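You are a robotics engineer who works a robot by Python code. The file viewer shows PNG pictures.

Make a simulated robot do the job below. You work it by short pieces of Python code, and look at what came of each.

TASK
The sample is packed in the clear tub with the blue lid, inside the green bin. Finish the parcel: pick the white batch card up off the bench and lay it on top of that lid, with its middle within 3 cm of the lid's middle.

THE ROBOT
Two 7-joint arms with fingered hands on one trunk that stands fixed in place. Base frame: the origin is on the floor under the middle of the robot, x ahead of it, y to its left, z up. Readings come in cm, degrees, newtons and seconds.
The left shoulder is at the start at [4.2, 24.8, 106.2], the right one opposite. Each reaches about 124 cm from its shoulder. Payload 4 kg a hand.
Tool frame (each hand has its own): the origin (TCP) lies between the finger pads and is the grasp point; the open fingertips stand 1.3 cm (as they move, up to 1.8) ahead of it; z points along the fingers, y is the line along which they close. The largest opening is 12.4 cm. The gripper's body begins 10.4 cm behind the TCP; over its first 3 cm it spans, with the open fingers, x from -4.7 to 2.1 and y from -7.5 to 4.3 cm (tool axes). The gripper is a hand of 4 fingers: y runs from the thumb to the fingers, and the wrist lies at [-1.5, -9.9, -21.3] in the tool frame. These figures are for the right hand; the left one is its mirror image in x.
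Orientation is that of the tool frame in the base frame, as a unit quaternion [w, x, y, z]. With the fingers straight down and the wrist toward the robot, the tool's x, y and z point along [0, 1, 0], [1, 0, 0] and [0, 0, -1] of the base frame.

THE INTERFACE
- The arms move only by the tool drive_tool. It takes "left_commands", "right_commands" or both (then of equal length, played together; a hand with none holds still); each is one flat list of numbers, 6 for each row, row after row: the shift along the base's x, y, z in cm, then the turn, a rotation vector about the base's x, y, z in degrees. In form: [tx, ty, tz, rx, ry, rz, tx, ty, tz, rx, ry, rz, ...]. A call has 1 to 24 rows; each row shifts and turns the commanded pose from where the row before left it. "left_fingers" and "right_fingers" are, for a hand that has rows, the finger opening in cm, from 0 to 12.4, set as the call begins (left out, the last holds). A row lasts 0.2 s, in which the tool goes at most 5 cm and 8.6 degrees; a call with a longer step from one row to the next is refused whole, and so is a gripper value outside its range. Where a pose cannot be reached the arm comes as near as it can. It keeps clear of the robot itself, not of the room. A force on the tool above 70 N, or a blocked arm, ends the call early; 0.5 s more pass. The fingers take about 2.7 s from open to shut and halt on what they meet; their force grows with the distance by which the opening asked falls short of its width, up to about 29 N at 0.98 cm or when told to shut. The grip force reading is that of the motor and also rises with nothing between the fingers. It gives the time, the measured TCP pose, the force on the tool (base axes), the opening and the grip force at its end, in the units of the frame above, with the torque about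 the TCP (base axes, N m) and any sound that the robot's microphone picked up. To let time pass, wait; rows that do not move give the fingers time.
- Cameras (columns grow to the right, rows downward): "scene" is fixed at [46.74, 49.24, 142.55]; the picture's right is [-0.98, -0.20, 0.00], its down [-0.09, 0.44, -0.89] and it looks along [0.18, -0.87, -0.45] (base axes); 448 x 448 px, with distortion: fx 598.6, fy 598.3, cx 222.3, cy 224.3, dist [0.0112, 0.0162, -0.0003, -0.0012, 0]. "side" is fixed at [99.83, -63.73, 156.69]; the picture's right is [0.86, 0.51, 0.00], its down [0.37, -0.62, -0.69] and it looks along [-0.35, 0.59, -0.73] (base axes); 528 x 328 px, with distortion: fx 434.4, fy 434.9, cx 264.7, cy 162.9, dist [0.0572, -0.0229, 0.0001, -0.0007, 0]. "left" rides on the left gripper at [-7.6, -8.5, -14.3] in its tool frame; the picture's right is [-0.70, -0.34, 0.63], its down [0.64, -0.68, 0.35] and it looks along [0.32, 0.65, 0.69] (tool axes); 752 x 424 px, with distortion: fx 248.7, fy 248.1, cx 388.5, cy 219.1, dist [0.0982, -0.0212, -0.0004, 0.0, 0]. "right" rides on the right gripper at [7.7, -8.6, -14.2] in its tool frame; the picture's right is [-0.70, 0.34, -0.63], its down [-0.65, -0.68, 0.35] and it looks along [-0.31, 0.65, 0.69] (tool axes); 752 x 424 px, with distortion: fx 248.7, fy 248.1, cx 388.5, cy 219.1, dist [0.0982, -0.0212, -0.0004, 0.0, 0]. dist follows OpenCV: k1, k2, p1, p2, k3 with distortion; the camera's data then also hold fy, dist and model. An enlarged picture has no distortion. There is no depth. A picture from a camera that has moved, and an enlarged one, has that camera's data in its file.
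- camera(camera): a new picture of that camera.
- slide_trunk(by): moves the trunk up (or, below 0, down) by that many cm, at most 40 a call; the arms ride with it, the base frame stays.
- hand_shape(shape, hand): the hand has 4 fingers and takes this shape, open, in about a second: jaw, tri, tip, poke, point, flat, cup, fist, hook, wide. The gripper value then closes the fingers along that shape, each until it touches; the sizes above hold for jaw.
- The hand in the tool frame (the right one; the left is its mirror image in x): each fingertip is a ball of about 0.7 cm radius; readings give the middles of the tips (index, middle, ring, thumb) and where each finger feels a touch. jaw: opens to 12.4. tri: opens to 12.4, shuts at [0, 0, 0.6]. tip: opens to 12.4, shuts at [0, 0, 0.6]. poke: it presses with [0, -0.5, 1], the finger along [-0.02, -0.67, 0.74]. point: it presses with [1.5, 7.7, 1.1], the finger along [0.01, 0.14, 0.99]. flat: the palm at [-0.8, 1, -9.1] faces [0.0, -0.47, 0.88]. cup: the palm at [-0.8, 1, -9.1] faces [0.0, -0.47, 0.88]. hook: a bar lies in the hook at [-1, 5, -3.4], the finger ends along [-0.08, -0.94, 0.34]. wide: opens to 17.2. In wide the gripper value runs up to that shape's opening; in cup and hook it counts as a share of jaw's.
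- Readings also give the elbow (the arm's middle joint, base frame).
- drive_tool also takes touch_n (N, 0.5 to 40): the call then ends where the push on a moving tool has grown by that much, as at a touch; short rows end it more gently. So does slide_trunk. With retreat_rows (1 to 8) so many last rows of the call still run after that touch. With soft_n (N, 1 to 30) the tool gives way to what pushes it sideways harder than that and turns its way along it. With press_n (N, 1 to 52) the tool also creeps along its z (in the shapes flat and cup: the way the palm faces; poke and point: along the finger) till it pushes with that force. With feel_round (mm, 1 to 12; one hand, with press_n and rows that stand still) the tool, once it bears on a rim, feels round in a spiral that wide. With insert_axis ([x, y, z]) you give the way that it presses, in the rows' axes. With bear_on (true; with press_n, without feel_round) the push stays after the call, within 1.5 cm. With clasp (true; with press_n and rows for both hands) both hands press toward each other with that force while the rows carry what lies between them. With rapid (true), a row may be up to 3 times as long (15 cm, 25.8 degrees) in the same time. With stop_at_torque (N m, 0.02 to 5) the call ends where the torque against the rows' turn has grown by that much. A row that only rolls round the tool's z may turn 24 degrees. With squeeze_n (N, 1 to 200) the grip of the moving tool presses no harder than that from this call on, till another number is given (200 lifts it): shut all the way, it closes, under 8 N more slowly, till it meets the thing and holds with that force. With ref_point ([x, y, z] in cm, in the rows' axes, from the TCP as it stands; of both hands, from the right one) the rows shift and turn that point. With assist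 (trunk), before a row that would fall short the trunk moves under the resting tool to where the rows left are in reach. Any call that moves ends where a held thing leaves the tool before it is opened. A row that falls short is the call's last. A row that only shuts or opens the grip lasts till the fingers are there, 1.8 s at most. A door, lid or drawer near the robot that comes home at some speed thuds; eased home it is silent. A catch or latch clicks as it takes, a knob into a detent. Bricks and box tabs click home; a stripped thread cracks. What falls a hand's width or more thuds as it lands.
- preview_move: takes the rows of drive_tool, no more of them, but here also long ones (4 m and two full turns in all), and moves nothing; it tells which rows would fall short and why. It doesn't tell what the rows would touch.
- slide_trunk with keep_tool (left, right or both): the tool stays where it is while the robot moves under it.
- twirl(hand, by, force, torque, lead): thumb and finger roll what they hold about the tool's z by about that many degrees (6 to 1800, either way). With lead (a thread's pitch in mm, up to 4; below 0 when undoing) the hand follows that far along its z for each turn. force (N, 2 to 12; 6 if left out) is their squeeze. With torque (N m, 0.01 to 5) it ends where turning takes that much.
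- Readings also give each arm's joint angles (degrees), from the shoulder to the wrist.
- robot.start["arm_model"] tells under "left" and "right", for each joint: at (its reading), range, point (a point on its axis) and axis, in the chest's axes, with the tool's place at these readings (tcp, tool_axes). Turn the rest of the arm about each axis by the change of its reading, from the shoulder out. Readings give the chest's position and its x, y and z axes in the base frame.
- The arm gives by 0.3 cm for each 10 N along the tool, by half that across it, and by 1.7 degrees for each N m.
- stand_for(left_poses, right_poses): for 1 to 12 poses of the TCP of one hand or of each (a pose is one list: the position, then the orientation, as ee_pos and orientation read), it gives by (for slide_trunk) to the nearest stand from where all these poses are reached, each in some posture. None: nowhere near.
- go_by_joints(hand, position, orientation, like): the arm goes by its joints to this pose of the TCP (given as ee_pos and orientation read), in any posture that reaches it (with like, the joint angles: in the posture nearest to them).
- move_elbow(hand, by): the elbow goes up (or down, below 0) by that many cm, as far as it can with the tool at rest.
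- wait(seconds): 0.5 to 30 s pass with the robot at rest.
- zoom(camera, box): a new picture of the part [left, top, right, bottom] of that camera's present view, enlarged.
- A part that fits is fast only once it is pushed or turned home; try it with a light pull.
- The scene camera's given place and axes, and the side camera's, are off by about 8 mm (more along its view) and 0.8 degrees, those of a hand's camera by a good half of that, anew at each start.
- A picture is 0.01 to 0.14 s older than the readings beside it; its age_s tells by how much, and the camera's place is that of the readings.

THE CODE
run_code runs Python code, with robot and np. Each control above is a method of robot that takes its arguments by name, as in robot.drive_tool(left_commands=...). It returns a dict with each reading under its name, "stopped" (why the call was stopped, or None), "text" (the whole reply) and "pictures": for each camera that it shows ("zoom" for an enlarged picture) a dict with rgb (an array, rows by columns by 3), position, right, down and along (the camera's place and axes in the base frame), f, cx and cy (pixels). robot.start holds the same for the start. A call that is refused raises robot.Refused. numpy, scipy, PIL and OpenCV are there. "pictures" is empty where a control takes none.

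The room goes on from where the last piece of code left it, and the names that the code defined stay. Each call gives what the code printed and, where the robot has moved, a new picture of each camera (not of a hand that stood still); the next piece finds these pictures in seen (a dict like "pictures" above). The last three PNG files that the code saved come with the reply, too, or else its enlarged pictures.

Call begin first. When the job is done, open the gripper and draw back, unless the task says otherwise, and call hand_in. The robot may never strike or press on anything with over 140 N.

Request:
begin()

```text
The code runs in /workdir/runs/start0.
time_s: 0.0
left_ee_pos: [82.12, 9.21, 109.32]
left_orientation: [-0.001, 0.707, 0.707, -0.001]
left_force: [0.9, 0.2, 0.5]
left_torque: [-0.01, 0.0, 0.0]
left_grip_width: 12.34
left_finger_force: 0.0
left_shape: jaw
left_fingertips: [[-0.77, 6.93, 0.5], [0.9, 6.93, 0.52], [2.56, 7.0, 0.01], [-0.02, -6.94, 0.09]]
left_joint angles: [92.8, 25.9, -51.8, 94.4, 51.8, -105.1, 50.0]
left_elbow: [52.63, 44.9, 103.31]
right_ee_pos: [46.17, -43.3, 115.29]
right_orientation: [-0.001, 0.707, 0.707, -0.001]
right_force: [-0.3, 0.4, 0.5]
right_torque: [-0.06, -0.02, 0.0]
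right_grip_width: 12.38
right_finger_force: 0.0
right_shape: jaw
right_fingertips: [[0.86, 6.87, 0.45], [-0.89, 6.92, 0.41], [-2.58, 6.97, 0.06], [0.0, -6.91, 0.12]]
right_joint angles: [74.4, 74.0, -13.5, 130.9, 89.4, -111.1, 46.5]
right_elbow: [19.06, -74.41, 103.33]
trunk travel left (down, up): [-22.5, 25.3]
chest position: [0.83, -0.37, 106.66]
chest axes: [[0.9875, 0.0004, -0.1579], [0.0, 1.0, 0.0024], [0.1579, -0.0024, 0.9875]]
at 0 s; pictures: scene, right, left, side
```

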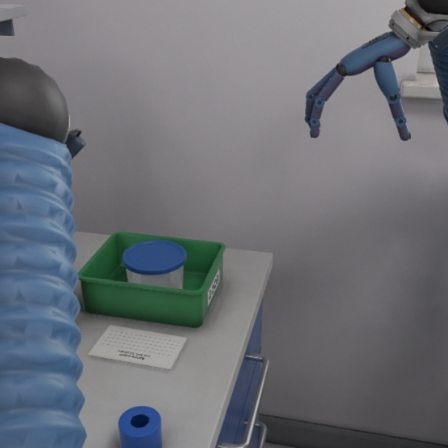

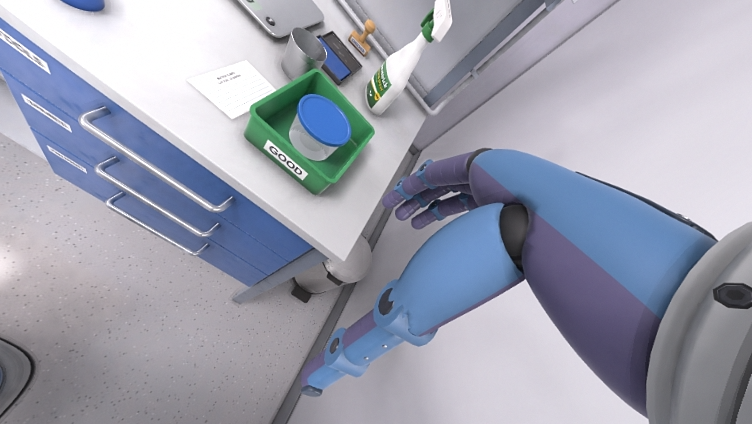

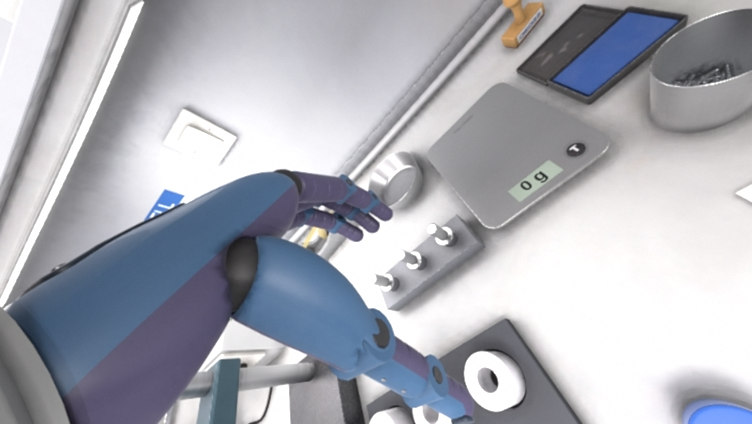

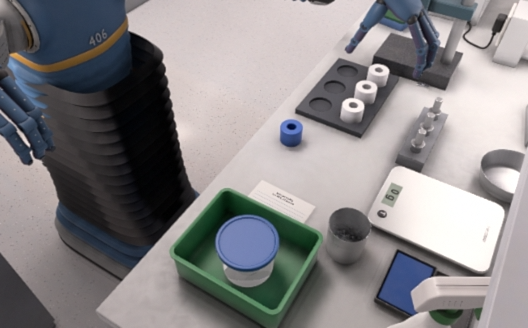

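```python
import json
S=robot.start
print(S.keys())
for k,p in S['pictures'].items():
    print(k,{a:(b if a!='rgb' else b.shape) for a,b in p.items()})
print(S['arm_model'])
z1=robot.zoom(camera='scene',box=[70,220,250,400])
z2=robot.zoom(camera='side',box=[160,150,360,328])
z3=robot.zoom(camera='right',box=[170,30,390,210])
for z in (z1,z2,z3):
    print({a:(b if a!='rgb' else b.shape) for a,b in z['pictures']['zoom'].items()})
```

```text
dict_keys(['stopped', 'text', 'time_s', 'left_ee_pos', 'left_orientation', 'left_force', 'left_torque', 'left_grip_width', 'left_finger_force', 'left_shape', 'left_fingertips', 'left_joint angles', 'left_elbow', 'right_ee_pos', 'right_orientation', 'right_force', 'right_torque', 'right_grip_width', 'right_finger_force', 'right_shape', 'right_fingertips', 'right_joint angles', 'right_elbow', 'trunk travel left (down, up)', 'chest position', 'chest axes', 'pictures', 'arm_model'])
scene {'position': array([ 46.74,  49.24, 142.55]), 'right': array([-0.9788, -0.2048,  0.    ]), 'down': array([-0.0924,  0.4416, -0.8924]), 'along': array([ 0.1828, -0.8735, -0.4512]), 'f': 598.6, 'cx': 222.3, 'cy': 224.3, 'fy': 598.3, 'dist': array([ 0.0112,  0.0162, -0.0003, -0.0012,  0.    ]), 'model': 'radial', 'age_s': 0.088, 'rgb': (448, 448, 3)}
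right {'position': array([ 37.52, -35.68, 129.35]), 'right': array([ 0.3387, -0.6967,  0.6325]), 'down': array([-0.6817, -0.645 , -0.3454]), 'along': array([ 0.6485, -0.3142, -0.6934]), 'f': 248.7, 'cx': 388.5, 'cy': 219.1, 'fy': 248.1, 'dist': array([ 0.0982, -0.0212, -0.0004,  0.    ,  0.    ]), 'model': 'radial', 'age_s': 0.096, 'rgb': (424, 752, 3)}
left {'position': array([ 73.63,   1.44, 123.62]), 'right': array([-0.3373, -0.6964, -0.6334]), 'down': array([-0.6816,  0.6448, -0.346 ]), 'along': array([ 0.6494,  0.3151, -0.6922]), 'f': 248.7, 'cx': 388.5, 'cy': 219.1, 'fy': 248.1, 'dist': array([ 0.0982, -0.0212, -0.0004,  0.    ,  0.    ]), 'model': 'radial', 'age_s': 0.095, 'rgb': (424, 752, 3)}
side {'position': array([ 99.83, -63.73, 156.69]), 'right': array([0.8579, 0.5138, 0.    ]), 'down': array([ 0.3737, -0.624 , -0.6863]), 'along': array([-0.3526,  0.5888, -0.7273]), 'f': 434.4, 'cx': 264.7, 'cy': 162.9, 'fy': 434.9, 'dist': array([ 0.0572, -0.0229,  0.0001, -0.0007,  0.    ]), 'model': 'radial', 'age_s': 0.081, 'rgb': (328, 528, 3)}
{'left': {'at': [92.78, 25.93, -51.81, 94.37, 51.78, -105.13, 49.99], 'range': [[-66.0, 170.0], [-23.0, 147.0], [-147.0, 147.0], [2.0, 144.0], [-164.0, 164.0], [-115.0, 115.0], [-172.0, 172.0]], 'point': [[3.45, 16.53, 0.1], [3.45, 25.07, 0.08], [17.47, 31.88, 0.81], [51.29, 45.21, 4.86], [58.35, 35.29, 14.91], [66.2, 11.25, 35.54], [70.17, 11.23, 31.74]], 'axis': [[-0.0004, -1.0, 0.0024], [-0.0535, 0.0024, 0.9986], [-0.8982, -0.437, -0.047], [0.3118, -0.558, -0.769], [-0.2405, 0.7367, -0.632], [-0.5293, -0.6453, -0.5508], [-0.7227, 0.0028, 0.6911]], 'slides': [False, False, False, False, False, False, False], 'tcp': [79.41, 9.67, 16.1], 'tool_axes': [[-0.0001, 1.0, -0.0043], [0.9869, 0.0008, 0.1613], [0.1613, -0.0042, -0.9869]]},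 'right': {'at': [74.42, 74.0, -13.46, 130.9, 89.4, -111.13, 46.48], 'range': [[-66.0, 170.0], [-23.0, 147.0], [-147.0, 147.0], [2.0, 144.0], [-164.0, 164.0], [-115.0, 115.0], [-172.0, 172.0]], 'point': [[3.44, -16.02, 0.18], [3.44, -24.55, 0.2], [7.58, -39.55, -0.9], [18.97, -74.31, -0.25], [23.65, -66.37, 12.57], [29.63, -44.19, 35.76], [33.6, -44.21, 31.96]], 'axis': [[-0.0004, -1.0, 0.0024], [-0.2639, -0.0022, -0.9646], [0.2654, -0.9616, -0.0704], [-0.8405, -0.2666, 0.4718], [0.1833, 0.6795, 0.7104], [0.5012, -0.6863, 0.5271], [0.7227, -0.003, -0.6911]], 'slides': [False, False, False, False, False, False, False], 'tcp': [42.85, -42.77, 16.31], 'tool_axes': [[-0.0001, 1.0, -0.0044], [0.9869, 0.0008, 0.1613], [0.1613, -0.0043, -0.9869]]}}
{'position': array([ 46.74,  49.24, 142.55]), 'right': array([-0.9788, -0.2048,  0.    ]), 'down': array([-0.0924,  0.4416, -0.8924]), 'along': array([ 0.1828, -0.8735, -0.4512]), 'f': 1490.1, 'cx': 378.6, 'cy': 10.5, 'age_s': 0.088, 'rgb': (448, 448, 3)}
{'position': array([ 99.83, -63.73, 156.69]), 'right': array([0.8579, 0.5138, 0.    ]), 'down': array([ 0.3737, -0.624 , -0.6863]), 'along': array([-0.3526,  0.5888, -0.7273]), 'f': 808.1, 'cx': 272.4, 'cy': 23.9, 'age_s': 0.081, 'rgb': (328, 528, 3)}
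{'position': array([ 37.52, -35.68, 129.35]), 'right': array([ 0.3387, -0.6967,  0.6325]), 'down': array([-0.6817, -0.645 , -0.3454]), 'along': array([ 0.6485, -0.3142, -0.6934]), 'f': 606.4, 'cx': 625.9, 'cy': 441.3, 'age_s': 0.096, 'rgb': (421, 752, 3)}
at 0 s; pictures: 002_zoom.png, 003_zoom.png, 004_zoom.png
```

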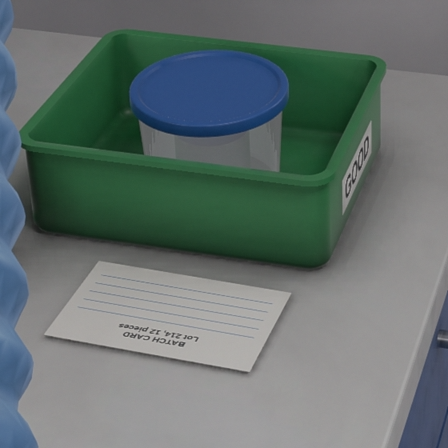

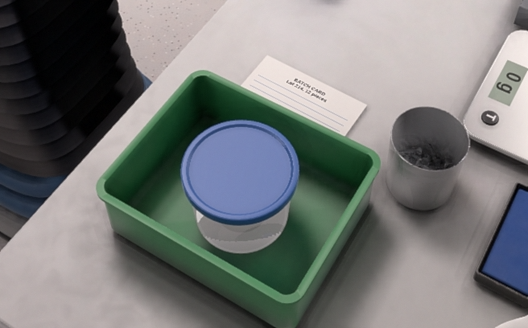

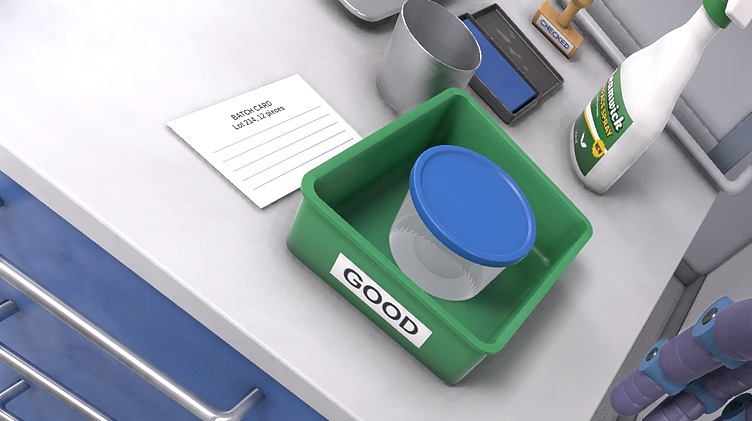

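```python
import cv2
from PIL import Image
from scipy.spatial.transform import Rotation as Rot
def ray(p,uv):
    K=np.array([[p['f'],0,p['cx']],[0,p.get('fy',p['f']),p['cy']],[0,0,1]])
    d=np.array(p.get('dist',np.zeros(5)),float)
    n=cv2.undistortPoints(np.array([[uv]],float),K,d).ravel()
    v=p['right']*n[0]+p['down']*n[1]+p['along']
    return np.array(p['position'],float),v/np.linalg.norm(v)
def tri(*obs):
    A=np.zeros((3,3));b=np.zeros(3);rs=[]
    for p,uv in obs:
        o,v=ray(p,uv);M=np.eye(3)-np.outer(v,v);A+=M;b+=M@o;rs.append((o,M))
    X=np.linalg.solve(A,b)
    return X.round(2),[round(float(np.linalg.norm(M@(X-o))),2) for o,M in rs]
def onz(p,uv,z):
    o,v=ray(p,uv);return (o+v*(z-o[2])/v[2]).round(2)
def proj(p,X):
    K=np.array([[p['f'],0,p['cx']],[0,p.get('fy',p['f']),p['cy']],[0,0,1]])
    d=np.array(p.get('dist',np.zeros(5)),float)
    R=np.array([p['right'],p['down'],p['along']])
    Xc=(np.atleast_2d(X)-p['position'])@R.T
    return cv2.projectPoints(Xc,np.zeros(3),np.zeros(3),K,d)[0].reshape(-1,2)
Z1,Z2,Z3=[z['pictures']['zoom'] for z in (z1,z2,z3)]
print('near-left',tri((Z1,(250,371)),(Z2,(267,55)),(Z3,(166,123))))
print('far-left',tri((Z1,(45,335)),(Z2,(367,104)),(Z3,(298,73))))
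print('near-right',tri((Z1,(291,292)),(Z3,(261,208))))
print('lid',tri((Z1,(209,88)),(Z2,(241,168)),(Z3,(473,203))))
print('bin corner near-left',tri((Z1,(328,178)),(Z2,(197,72)),(Z3,(304,180))))
print('bin corner near-right',tri((Z1,(384,60)),(Z2,(98,190)),(Z3,(493,350))))
print('bin corner far-right',tri((Z1,(114,31)),(Z2,(290,301)),(Z3,(591,229))))
P=S['pictures']
print('bench corner',tri((P['scene'],(273,254)),(P['side'],(97,310)),(P['right'],(343,260))))
print('blue thing',tri((P['scene'],(140,419)),(P['side'],(291,126))))
```

```text
near-left (array([ 67.99, -12.58,  87.81]), [1.08, 0.44, 0.76])
far-left (array([ 80.56, -13.13,  87.89]), [1.3, 0.68, 0.77])
near-right (array([ 67.38, -20.16,  87.97]), [1.0, 1.0])
lid (array([ 75.91, -30.42,  95.01]), [1.34, 0.7, 0.93])
bin corner near-left (array([ 66.12, -22.77,  94.52]), [1.38, 0.44, 1.18])
bin corner near-right (array([ 66.15, -38.45,  94.23]), [1.61, 0.47, 1.4])
bin corner far-right (array([ 85.72, -38.59,  94.2 ]), [1.54, 0.74, 1.11])
bench corner (array([ 59.1 , -49.92,  86.75]), [1.65, 0.3, 1.59])
blue thing (array([66.98,  1.37, 91.72]), [0.62, 0.62])
at 0 s; pictures: none, as the robot has not moved
```

```python
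def show(r,h='right'):
    print({k:r[k] for k in r if k.startswith(h) or k in('stopped','time_s')})
def tile(ims,name,cols=None):
    h=max(i.shape[0] for i in ims)
    ims=[np.pad(i,((0,h-i.shape[0]),(0,0),(0,0))) for i in ims]
    Image.fromarray(np.hstack(ims).astype(np.uint8)).save(name)
ims=[]
for w in (4,2,0):
    r=robot.drive_tool(right_commands=[0]*6,right_fingers=w)
    r=robot.wait(seconds=1)
    show(r)
    ims.append(robot.zoom(camera='scene',box=[280,0,448,168])['pictures']['zoom']['rgb'])
tile(ims,'a.png')
c=robot.zoom(camera='scene',box=[85,310,195,380])['pictures']['zoom']
Image.fromarray(c['rgb']).resize((896,896),Image.LANCZOS).save('b.png')
```

```text
{'stopped': None, 'time_s': 4.2, 'right_ee_pos': [46.04, -43.14, 115.39], 'right_orientation': [-0.001, 0.707, 0.707, 0.0], 'right_force': [0.3, 0.2, -0.2], 'right_mean force': [0.0, -0.19, -0.23], 'right_torque': [-0.02, 0.01, 0.0], 'right_grip_width': 3.96, 'right_finger_force': 0.1, 'right_shape': 'jaw', 'right_fingertips': [[0.81, 2.67, 0.55], [-0.93, 2.7, 0.49], [-2.52, 2.77, 0.01], [0.0, -2.82, 0.66]], 'right_joint angles': [74.9, 73.8, -13.6, 130.9, 89.6, -111.5, 46.7], 'right_elbow': [19.34, -74.6, 102.95]}
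{'stopped': None, 'time_s': 6.4, 'right_ee_pos': [46.04, -43.14, 115.39], 'right_orientation': [-0.001, 0.707, 0.707, 0.0], 'right_force': [0.2, 0.7, 0.5], 'right_mean force': [0.24, -0.21, 0.02], 'right_torque': [0.01, 0.01, 0.0], 'right_grip_width': 2.05, 'right_finger_force': 0.0, 'right_shape': 'jaw', 'right_fingertips': [[0.81, 1.68, 0.48], [-0.89, 1.78, 0.46], [-2.47, 1.86, -0.06], [-0.06, -1.75, 0.65]], 'right_joint angles': [74.9, 73.8, -13.6, 130.9, 89.6, -111.5, 46.7], 'right_elbow': [19.34, -74.6, 102.95]}
{'stopped': None, 'time_s': 8.8, 'right_ee_pos': [46.04, -43.14, 115.39], 'right_orientation': [-0.001, 0.707, 0.707, 0.0], 'right_force': [-0.5, 0.2, 0.1], 'right_mean force': [-0.04, 0.1, 0.01], 'right_torque': [0.0, 0.03, -0.01], 'right_grip_width': 0.0, 'right_finger_force': 28.6, 'right_shape': 'jaw', 'right_fingertips': [[0.78, 0.0, 0.4], [-0.94, 0.53, 0.55], [-2.46, 0.38, -0.06], [0.01, 0.48, 0.5]], 'right_joint angles': [74.9, 73.8, -13.6, 130.9, 89.6, -111.5, 46.7], 'right_elbow': [19.34, -74.6, 102.95]}
at 9 s; pictures: scene, right, side, a.png, b.png
```

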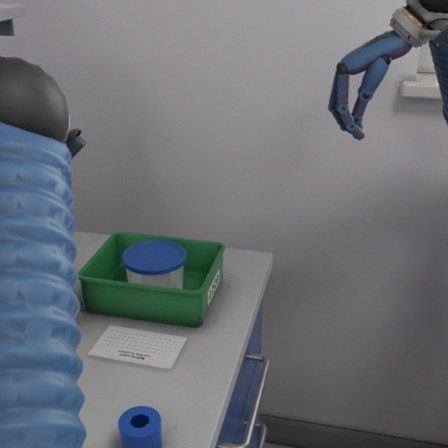

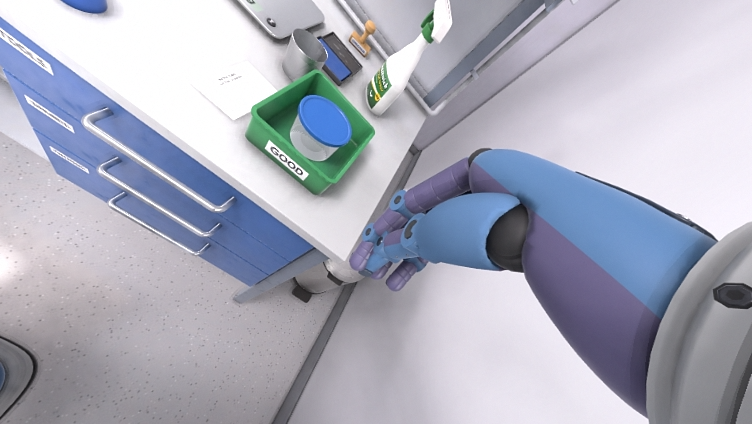

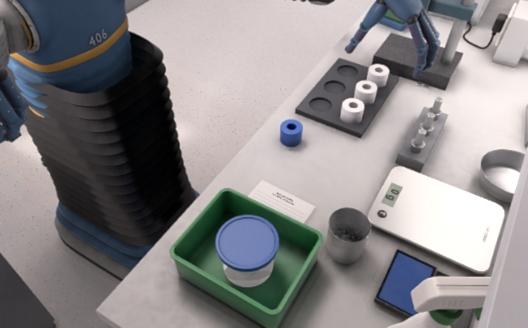

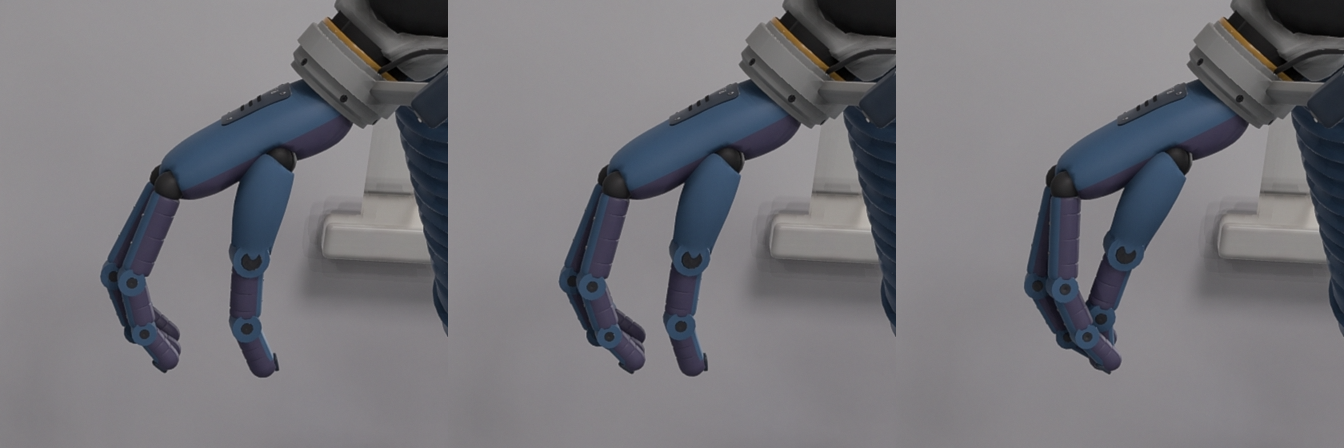

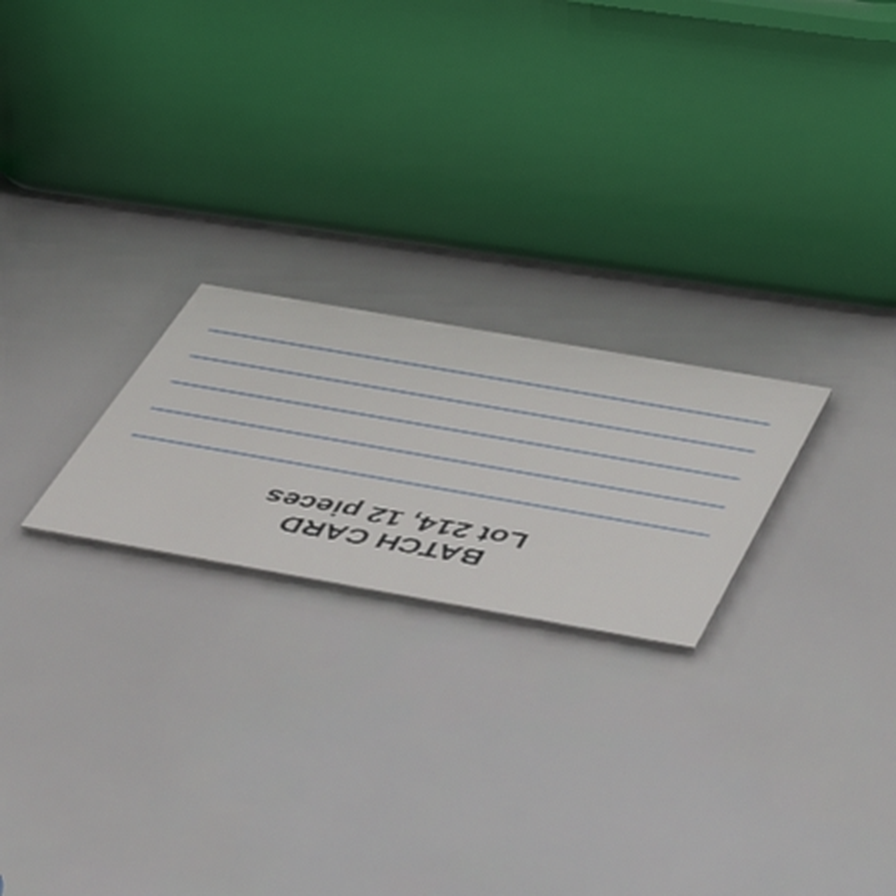

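```python
def q2R(q): return Rot.from_quat([q[1],q[2],q[3],q[0]])
def R2q(R):
    q=R.as_quat(); return [q[3],q[0],q[1],q[2]]
DOWN=Rot.from_matrix(np.array([[0,1,0],[1,0,0],[0,0,-1]]).T)
last={'r':r}
def state():
    last['r']=robot.wait(seconds=0.5); return last['r']
def rows_to(h,pos,R=None,step=3.0,ast=6.0,frm=None):
    s=last['r']
    p0=np.array(s[h+'_ee_pos']) if frm is None else np.array(frm[0]); R0=q2R(s[h+'_orientation']) if frm is None else frm[1]
    d=np.array(pos,float)-p0
    rv=np.zeros(3) if R is None else (R*R0.inv()).as_rotvec(degrees=True)
    n=int(max(1,np.ceil(np.linalg.norm(d)/step),np.ceil(np.linalg.norm(rv)/ast)))
    return [list(d/n)+list(rv/n)]*n
def go(h,pos,R=None,step=3.0,ast=6.0,fingers=None,**kw):
    rows=rows_to(h,pos,R,step,ast)
    for i in range(0,len(rows),24):
        a={h+'_commands':[float(x) for row in rows[i:i+24] for x in row]}
        if fingers is not None: a[h+'_fingers']=fingers
        r=robot.drive_tool(**a,**kw); last['r']=r
        if r['stopped']: print('STOP',r['stopped']); break
    print(h,r[h+'_ee_pos'],r[h+'_orientation'],'F',r[h+'_force'],'w',r[h+'_grip_width'],r[h+'_finger_force'])
    return r
def prev(h,pos,R=None):
    rows=rows_to(h,pos,R,1e3,1e3)
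    print(robot.preview_move(**{h+'_commands':[float(x) for row in rows for x in row]})['text'])
def Rz(a): return Rot.from_euler('z',a,degrees=True)
def Ry(a): return Rot.from_euler('y',a,degrees=True)
def Rx(a): return Rot.from_euler('x',a,degrees=True)
views=[]
def snap(cam='right'):
    c=robot.camera(camera=cam)['pictures'][cam]; views.append((cam,c,last['r'])); return c
views.append(('right',S['pictures']['right'],S))
r=go('right',[58,-30,112],DOWN,fingers=6)
c1=snap()
r=go('right',[68,-26,106],DOWN)
c2=snap()
print(r['text'])
Image.fromarray(c1['rgb']).save('a.png')
```

```text
right [58.0, -30.02, 112.17] [-0.002, 0.707, 0.707, -0.001] F [0.5, -0.3, -0.4] w 5.93 0.1
right [67.86, -26.18, 106.11] [0.003, 0.706, 0.708, -0.001] F [0.1, 0.5, 0.4] w 5.94 0.1
time_s: 14.7
left_ee_pos: [82.07, 9.21, 109.37]
left_orientation: [-0.002, 0.707, 0.708, -0.001]
left_force: [0.3, 0.4, 0.6]
left_torque: [0.01, 0.0, -0.05]
left_grip_width: 12.34
left_finger_force: 0.1
left_shape: jaw
left_fingertips: [[-0.77, 6.93, 0.5], [0.9, 6.93, 0.52], [2.56, 7.0, 0.01], [-0.02, -6.94, 0.09]]
left_joint angles: [92.6, 25.9, -51.9, 94.5, 51.7, -105.2, 50.1]
left_elbow: [52.05, 45.28, 103.36]
right_ee_pos: [67.86, -26.18, 106.11]
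right_orientation: [0.003, 0.706, 0.708, -0.001]
right_force: [0.1, 0.5, 0.4]
right_torque: [-0.01, 0.02, -0.02]
right_grip_width: 5.94
right_finger_force: 0.1
right_shape: jaw
right_fingertips: [[0.8, 3.7, 0.49], [-0.9, 3.65, 0.43], [-2.52, 3.8, 0.04], [-0.03, -3.7, 0.62]]
right_joint angles: [92.2, 53.3, -54.9, 118.7, 66.9, -99.5, 55.3]
right_elbow: [37.6, -64.7, 104.69]
right joints allow a turn about the tool's z of: [130.0, -210.0]
trunk travel left (down, up): [-22.5, 25.3]
chest position: [0.84, -0.13, 106.84]
chest axes: [[0.9877, 0.0003, -0.1564], [-0.0001, 1.0, 0.0015], [0.1564, -0.0015, 0.9877]]
at 15 s; pictures: scene, right, side, a.png
```

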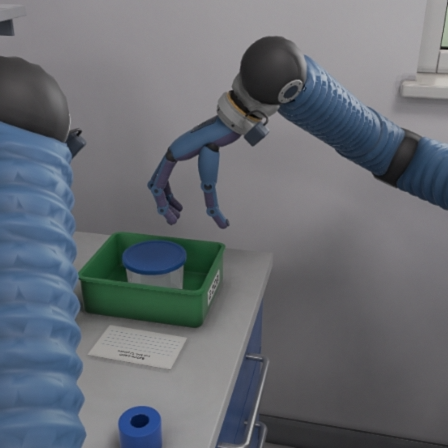

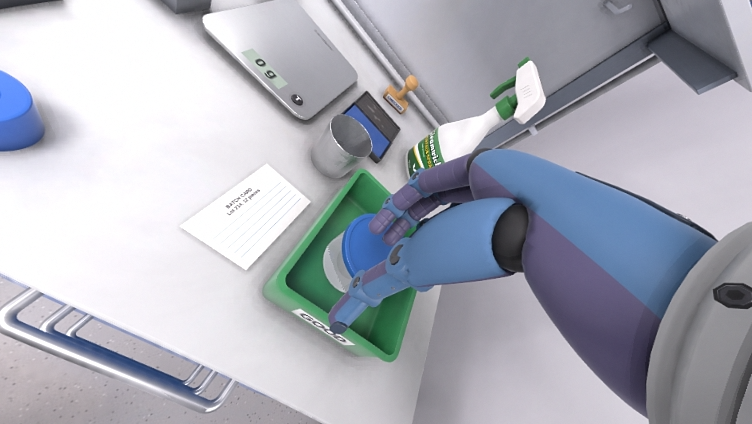

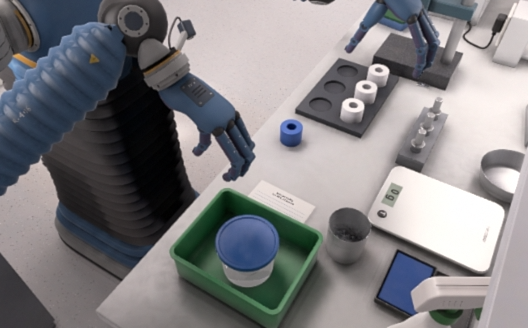

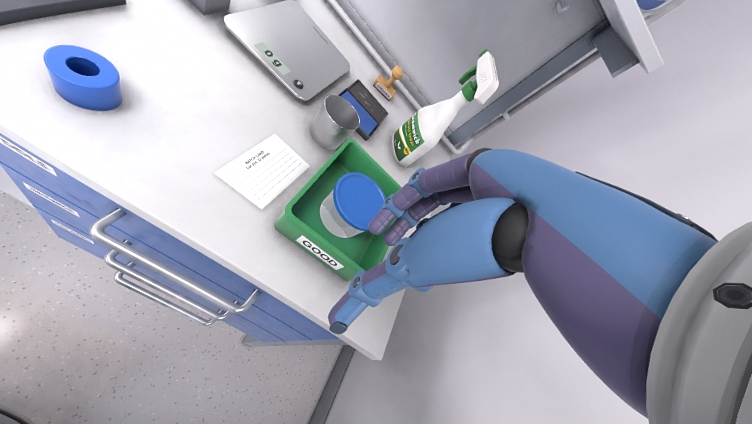

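```python
def zoomat(cam,X,half,c=None):
    c=c or robot.camera(camera=cam)['pictures'][cam]
    u,v=proj(c,X)[0]; H,W=c['rgb'].shape[:2]
    hw=half*W/H
    l=int(np.clip(u-hw,0,W-2*hw)); t=int(np.clip(v-half,0,H-2*half))
    return robot.zoom(camera=cam,box=[l,t,int(l+2*hw),int(t+2*half)])['pictures']['zoom']
CC=np.array([74,-16.5,87.8])
za=zoomat('right',CC,65); sa=last['r']
r=go('right',[60,-18,95],DOWN)
c3=snap()
zb=zoomat('right',CC,65); sb=last['r']
r=go('right',[72,-40,112],DOWN) if False else r
Image.fromarray(za['rgb']).save('a.png');Image.fromarray(zb['rgb']).save('b.png')
```

```text
right [60.35, -17.78, 94.88] [0.0, 0.707, 0.707, 0.002] F [0.8, 0.0, -0.6] w 5.94 0.0
at 16 s; pictures: scene, right, side, a.png, b.png
```

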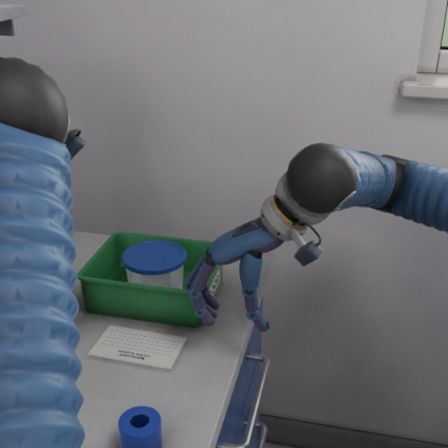

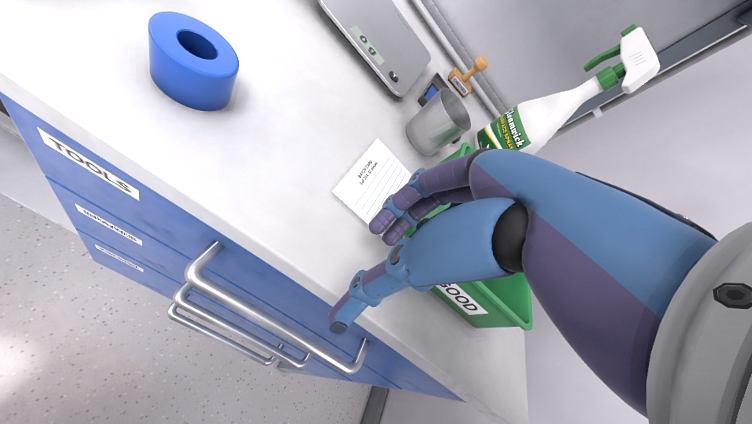

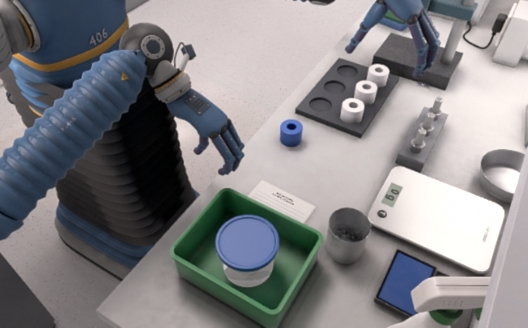

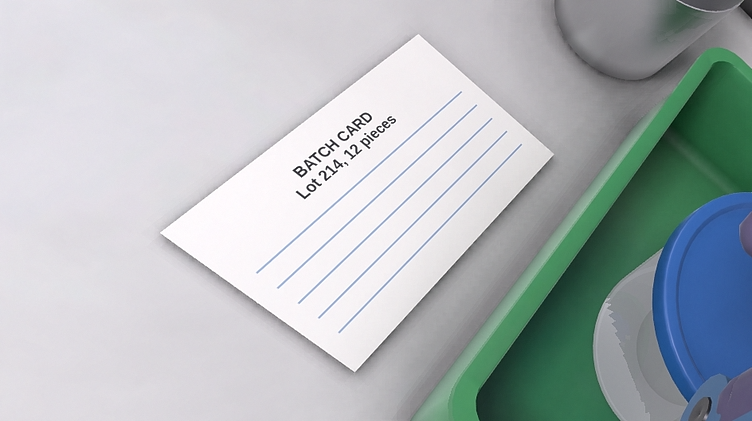

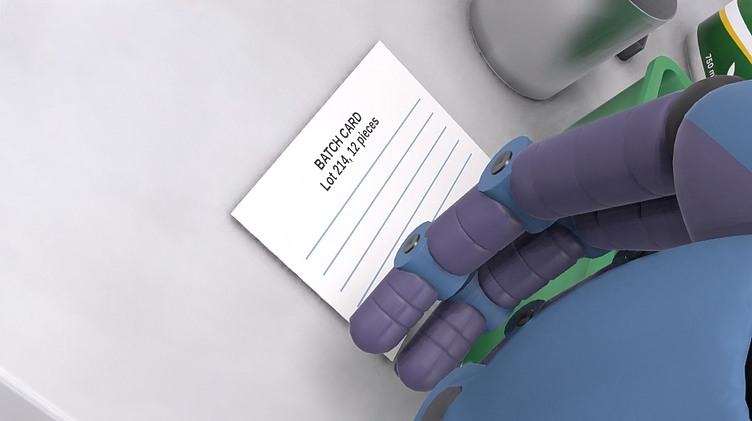

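```python
print('NL',tri((za,(160,232)),(zb,(230,214)),(Z3,(166,123)),(c1,(213,173))))
print('FL',tri((za,(418,34)),(zb,(379,40)),(Z3,(298,73)),(c1,(274,133))))
print('NR',tri((za,(355,372)),(Z3,(261,208)),(c1,(262,209))))
print('FR',tri((za,(553,154)),(c1,(309,167))))
for z in (87,87.5,88):
    print(z,[onz(za,uv,z) for uv in [(160,232),(418,34),(355,372),(553,154)]])
print('lid',tri((Z3,(473,203)),(c1,(360,201))))
print('corner',tri((P['right'],(343,260)),(c1,(380,360))))
print('handle L',tri((P['right'],(84,121)),(c1,(96,231)),(c3,(191,276)),(c2,(5,322))))
print('handle R',tri((P['right'],(220,210)),(c1,(243,310)),(c3,(351,370)),(c2,(209,408))))
for c,uvs in ((c3,[(10,90),(200,228),(400,352)]),(c1,[(0,133),(150,225),(300,315)]),(c2,[(0,272),(300,420)])):
    print([onz(c,uv,87.0) for uv in uvs])
Image.fromarray(c3['rgb']).resize((1504,848),Image.LANCZOS).save('a.png')
```

```text
NL (array([ 69.27, -12.37,  87.42]), [0.14, 0.08, 0.08, 0.13])
FL (array([ 82.  , -12.74,  87.64]), [0.15, 0.07, 0.04, 0.09])
NR (array([ 69.03, -20.06,  87.55]), [0.09, 0.12, 0.04])
FR (array([ 82.81, -20.5 ,  86.06]), [0.12, 0.12])
87 [array([ 69.51, -12.37,  87.  ]), array([ 82.52, -12.76,  87.  ]), array([ 69.26, -20.15,  87.  ]), array([ 82.27, -20.52,  87.  ])]
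87.5 [array([ 69.36, -12.46,  87.5 ]), array([ 82.17, -12.85,  87.5 ]), array([ 69.11, -20.13,  87.5 ]), array([ 81.92, -20.49,  87.5 ])]
88 [array([ 69.21, -12.55,  88.  ]), array([ 81.82, -12.93,  88.  ]), array([ 68.96, -20.1 ,  88.  ]), array([ 81.58, -20.45,  88.  ])]
lid (array([ 76.99, -30.2 ,  95.24]), [0.04, 0.04])
corner (array([ 60.34, -49.77,  87.88]), [0.05, 0.05])
handle L (array([57.8 , -8.42, 79.14]), [0.15, 0.02, 0.12, 0.25])
handle R (array([ 57.99, -28.06,  79.02]), [0.3, 0.33, 0.16, 0.44])
[array([59.8 ,  4.83, 87.  ]), array([59.02, -6.84, 87.  ]), array([ 59.81, -27.82,  87.  ])]
[array([59.56,  0.69, 87.  ]), array([ 59.46, -13.13,  87.  ]), array([ 59.62, -34.23,  87.  ])]
[array([60.47, -7.68, 87.  ]), array([ 59.98, -34.69,  87.  ])]
at 16 s; pictures: a.png
```

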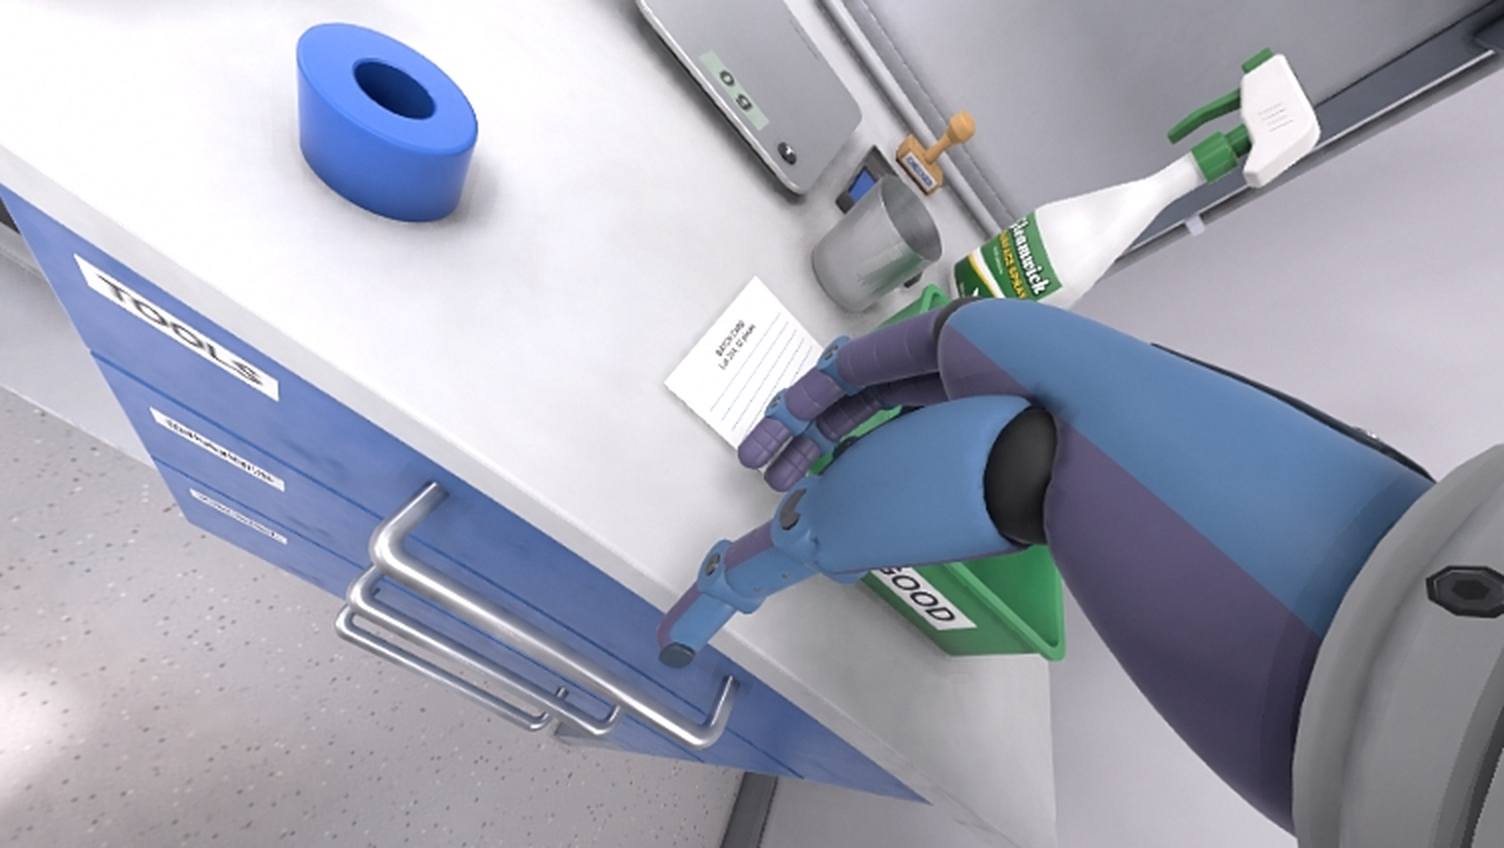

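```python
print('cup base pts',[onz(za,uv,87.5) for uv in [(625,78),(575,55),(556,15),(665,68)]])
print('bin rim',[onz(za,uv,94.3) for uv in [(712,50),(445,385),(580,215)]])
r=go('right',[62,-15.5,98],DOWN,fingers=3)
r=go('right',[77.5,-15.7,97],DOWN,step=2)
r=go('right',[77.6,-15.7,91],DOWN,step=1,touch_n=4)
r=state(); show(r)
zc=zoomat('right',CC,75)
zd=zoomat('scene',CC+[0,0,3],70)
Image.fromarray(zc['rgb']).save('a.png');Image.fromarray(zd['rgb']).save('b.png')
```

```text
cup base pts [array([ 88.47, -20.78,  87.5 ]), array([ 87.35, -18.2 ,  87.5 ]), array([ 88.47, -16.24,  87.5 ]), array([ 90.99, -22.06,  87.5 ])]
bin rim [array([ 87.28, -22.44,  94.3 ]), array([ 68.21, -21.99,  94.3 ]), array([ 75.92, -22.16,  94.3 ])]
right [61.85, -15.55, 98.0] [-0.001, 0.707, 0.707, 0.002] F [-0.5, -0.1, 0.4] w 3.36 0.1
right [77.44, -15.7, 97.03] [0.0, 0.707, 0.707, -0.004] F [1.4, -0.4, -0.2] w 2.99 0.1
right [77.68, -15.79, 90.95] [0.002, 0.707, 0.707, 0.001] F [-0.3, 0.0, 0.4] w 2.99 0.0
{'stopped': None, 'time_s': 22.8, 'right_ee_pos': [77.67, -15.79, 90.95], 'right_orientation': [0.002, 0.707, 0.707, 0.001], 'right_force': [0.1, 0.6, -0.7], 'right_mean force': [0.21, 0.34, -0.15], 'right_torque': [-0.02, -0.03, 0.0], 'right_grip_width': 2.99, 'right_finger_force': 0.0, 'right_shape': 'jaw', 'right_fingertips': [[0.8, 2.15, 0.5], [-0.99, 2.2, 0.4], [-2.45, 2.28, -0.07], [0.01, -2.12, 0.69]], 'right_joint angles': [85.5, 41.7, -64.8, 109.8, 52.0, -90.6, 59.3], 'right_elbow': [44.64, -57.01, 97.91]}
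at 23 s; pictures: scene, right, side, a.png, b.png
```

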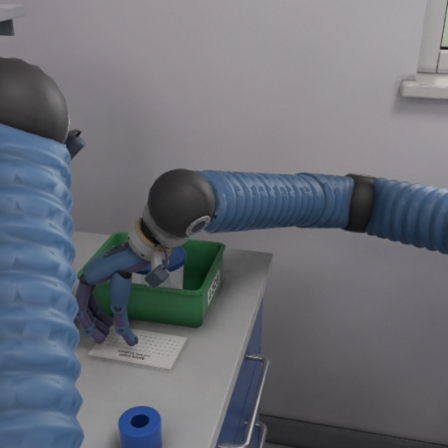

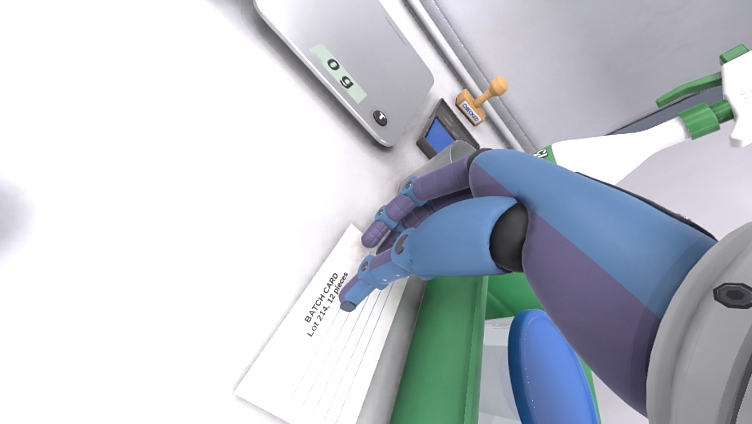

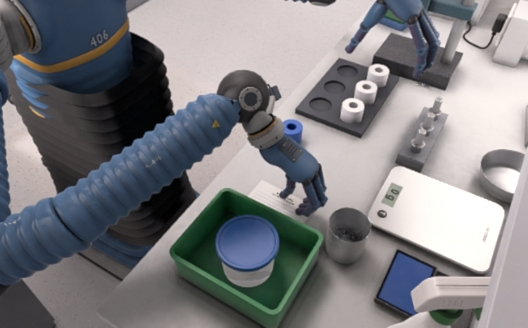

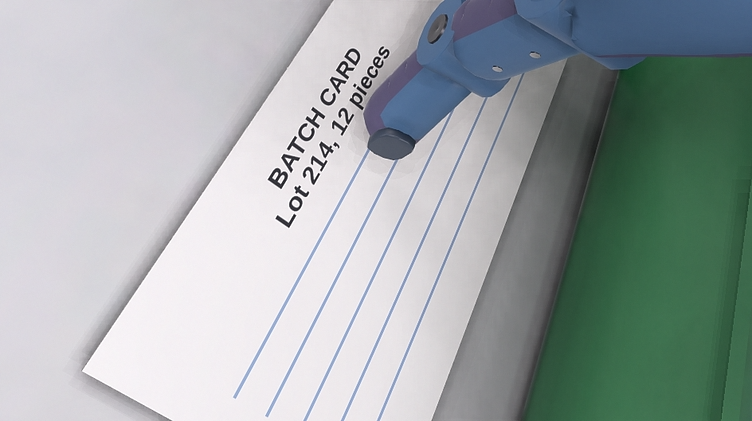

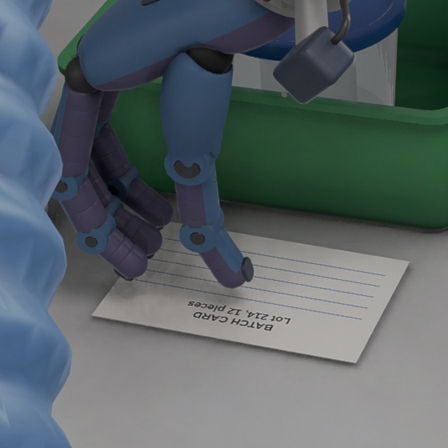

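```python
RS=Ry(3)*DOWN
r=go('right',[77.5,-15.9,89.9],RS,step=0.5,touch_n=3)
r=robot.drive_tool(right_commands=[0,0,-0.1,0,0,0]*20,touch_n=2.5); last['r']=r
print(r['stopped']); r=state(); print(r['text'])
```

```text
right [77.42, -15.89, 89.93] [-0.019, 0.706, 0.708, -0.02] F [0.2, -0.6, -0.9] w 2.99 0.2
stopped in row 7 (right hand): the force on the tool changed by as much as was asked; the commanded pose now lies on the row's line, as far along as the tool got
time_s: 26.1
left_ee_pos: [82.13, 9.23, 109.32]
left_orientation: [-0.002, 0.707, 0.707, -0.001]
left_force: [-0.6, -1.0, 0.3]
left_mean force: [0.33, 0.35, 0.11]
left_torque: [0.02, -0.03, 0.03]
left_grip_width: 12.34
left_finger_force: 0.0
left_shape: jaw
left_fingertips: [[-0.77, 6.93, 0.5], [0.9, 6.93, 0.52], [2.56, 7.0, 0.01], [-0.02, -6.94, 0.09]]
left_joint angles: [93.1, 25.7, -51.7, 94.4, 51.8, -105.6, 50.0]
left_elbow: [52.45, 44.96, 103.38]
right_ee_pos: [77.52, -15.83, 89.64]
right_orientation: [-0.018, 0.707, 0.707, -0.02]
right_force: [0.2, 0.1, 0.6]
right_mean force: [-0.23, -0.3, 0.62]
right_torque: [-0.02, -0.04, -0.01]
right_grip_width: 3.0
right_finger_force: 0.1
right_shape: jaw
right_fingertips: [[0.76, 2.14, 0.39], [-0.99, 2.2, 0.4], [-2.45, 2.28, -0.07], [0.01, -2.12, 0.69]]
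right_touch: [[0.68, 2.17, 1.3], -, -, -]
right_joint angles: [84.8, 41.3, -64.7, 108.4, 54.1, -91.3, 58.5]
right_elbow: [44.64, -56.81, 97.43]
trunk travel left (down, up): [-22.3, 25.5]
chest position: [0.91, -0.07, 106.41]
chest axes: [[0.9869, 0.0001, -0.1616], [0.0, 1.0, 0.0008], [0.1616, -0.0008, 0.9869]]
at 26 s; pictures: scene, right, side
```

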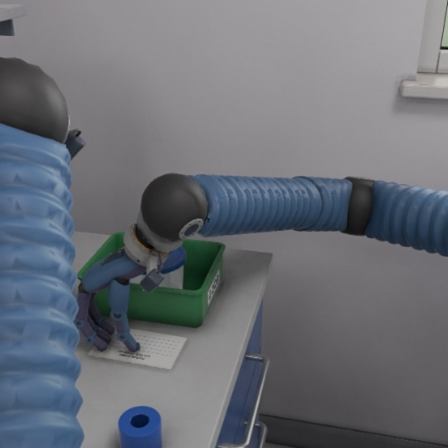

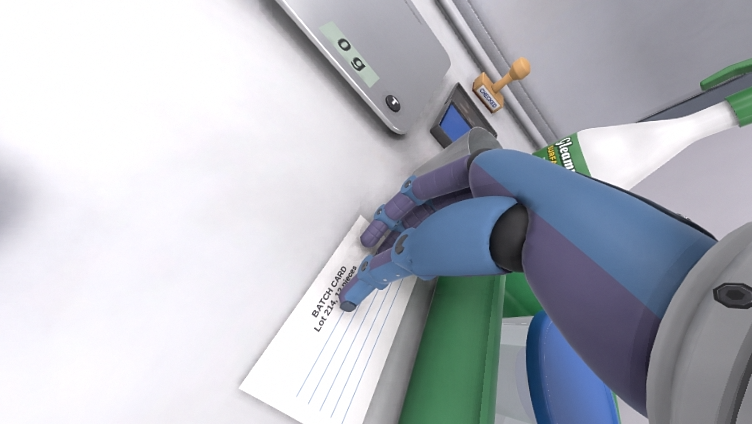

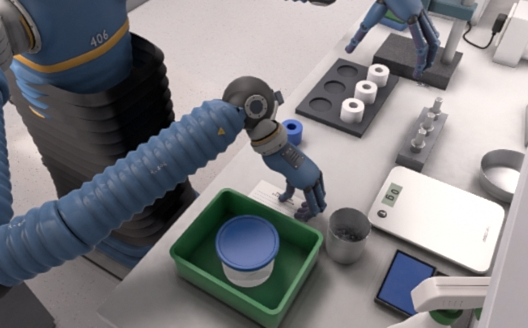

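```python
r=robot.drive_tool(right_commands=[0]*6*4,press_n=4); last['r']=r; show(r)
r=robot.drive_tool(right_commands=[-0.4,0,0,0,0,0]*10,press_n=4); last['r']=r; show(r)
zd=zoomat('scene',np.array([70,-16.5,89]),70)
Image.fromarray(zd['rgb']).save('b.png')
```

```text
{'stopped': None, 'time_s': 27.0, 'right_ee_pos': [77.55, -15.87, 89.61], 'right_orientation': [-0.018, 0.707, 0.707, -0.017], 'right_force': [2.1, -0.9, 4.2], 'right_mean force': [0.27, 0.21, 2.97], 'right_torque': [0.05, -0.14, 0.0], 'right_grip_width': 2.98, 'right_finger_force': 0.1, 'right_shape': 'jaw', 'right_fingertips': [[0.75, 2.09, 0.56], [-0.99, 2.2, 0.4], [-2.45, 2.28, -0.07], [-0.01, -2.32, 0.79]], 'right_touch': [[0.89, 2.08, 1.3], None, None, None], 'right_joint angles': [84.7, 41.4, -64.7, 108.4, 53.9, -91.1, 58.5], 'right_elbow': [44.52, -56.61, 97.49], "right joints allow a turn about the tool's z of": [120.0, -220.0]}
{'stopped': None, 'time_s': 29.4, 'right_ee_pos': [73.55, -16.03, 89.6], 'right_orientation': [-0.018, 0.707, 0.707, -0.017], 'right_force': [0.2, -0.6, 3.4], 'right_torque': [0.04, -0.06, 0.0], 'right_grip_width': 3.07, 'right_finger_force': 0.1, 'right_shape': 'jaw', 'right_fingertips': [[0.83, 2.21, 0.43], [-0.99, 2.2, 0.4], [-2.45, 2.28, -0.07], [-0.01, -2.32, 0.79]], 'right_touch': [[0.71, 2.21, 1.35], None, None, None], 'right_joint angles': [83.7, 43.3, -63.9, 114.2, 54.3, -93.4, 61.5], 'right_elbow': [43.61, -58.14, 97.11], "right joints allow a turn about the tool's z of": [130.0, -220.0]}
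at 29 s; pictures: scene, right, side, b.png
```

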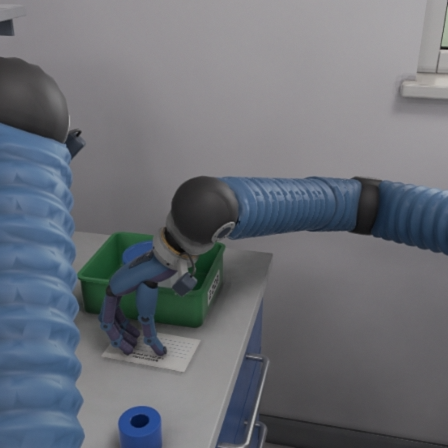

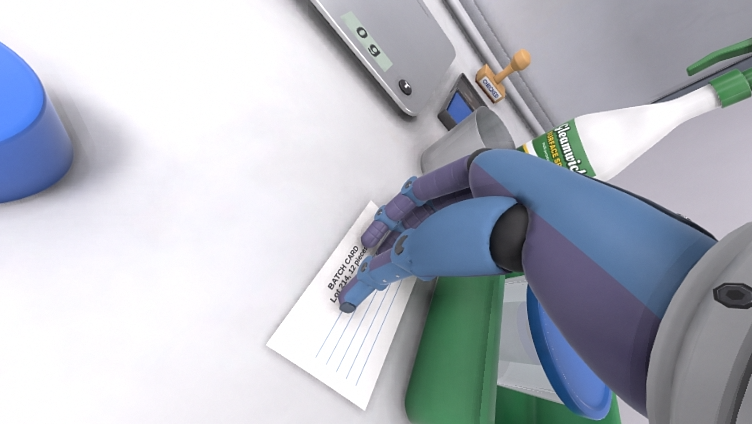

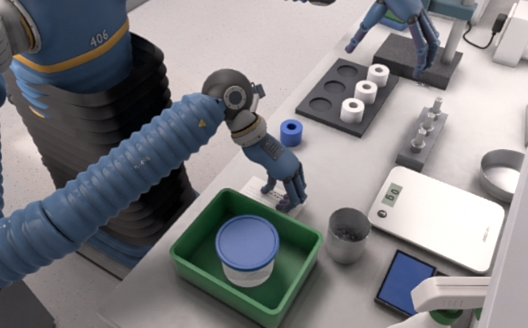

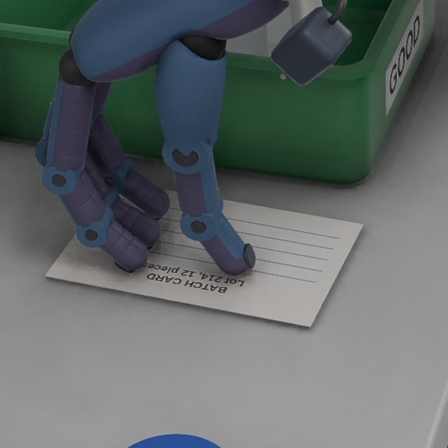

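```python
c=seen['right']
ZB=88.2
print([onz(c,uv,87.6) for uv in [(266,346),(365,410),(371,200)]])
print([onz(Z1,uv,87.6) for uv in [(250,371),(291,292),(45,335)]])
print([onz(zd,uv,87.6) for uv in [(311,325),(363,225),(45,277)]])
r=robot.drive_tool(right_commands=[-0.25,0,0,0,0,0]*12,press_n=4); last['r']=r; show(r)
zd=zoomat('scene',np.array([68,-16.5,89]),70)
Image.fromarray(zd['rgb']).save('b.png')
```

```text
[array([ 67.02, -12.4 ,  87.6 ]), array([ 66.75, -20.06,  87.6 ]), array([ 80.  , -12.96,  87.6 ])]
[array([ 66.91, -12.46,  87.6 ]), array([ 66.5 , -19.74,  87.6 ]), array([ 79.24, -13.03,  87.6 ])]
[array([ 64.94, -12.36,  87.6 ]), array([ 64.38, -19.48,  87.6 ]), array([ 77.28, -13.01,  87.6 ])]
{'stopped': None, 'time_s': 34.1, 'right_ee_pos': [70.58, -15.9, 89.65], 'right_orientation': [-0.018, 0.706, 0.708, -0.017], 'right_force': [1.6, -0.2, 3.1], 'right_torque': [-0.03, -0.08, 0.01], 'right_grip_width': 3.05, 'right_finger_force': 0.0, 'right_shape': 'jaw', 'right_fingertips': [[0.83, 2.21, 0.43], [-0.87, 2.11, 0.48], [-2.45, 2.28, -0.07], [-0.01, -2.32, 0.79]], 'right_touch': [[0.92, 2.21, 1.3], [-1.3, 1.94, 1.34], None, None], 'right_joint angles': [82.9, 44.6, -63.3, 118.4, 54.5, -94.9, 63.7], 'right_elbow': [42.15, -58.83, 96.73], "right joints allow a turn about the tool's z of": [110.0, -230.0]}
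at 34 s; pictures: scene, right, side, b.png
```

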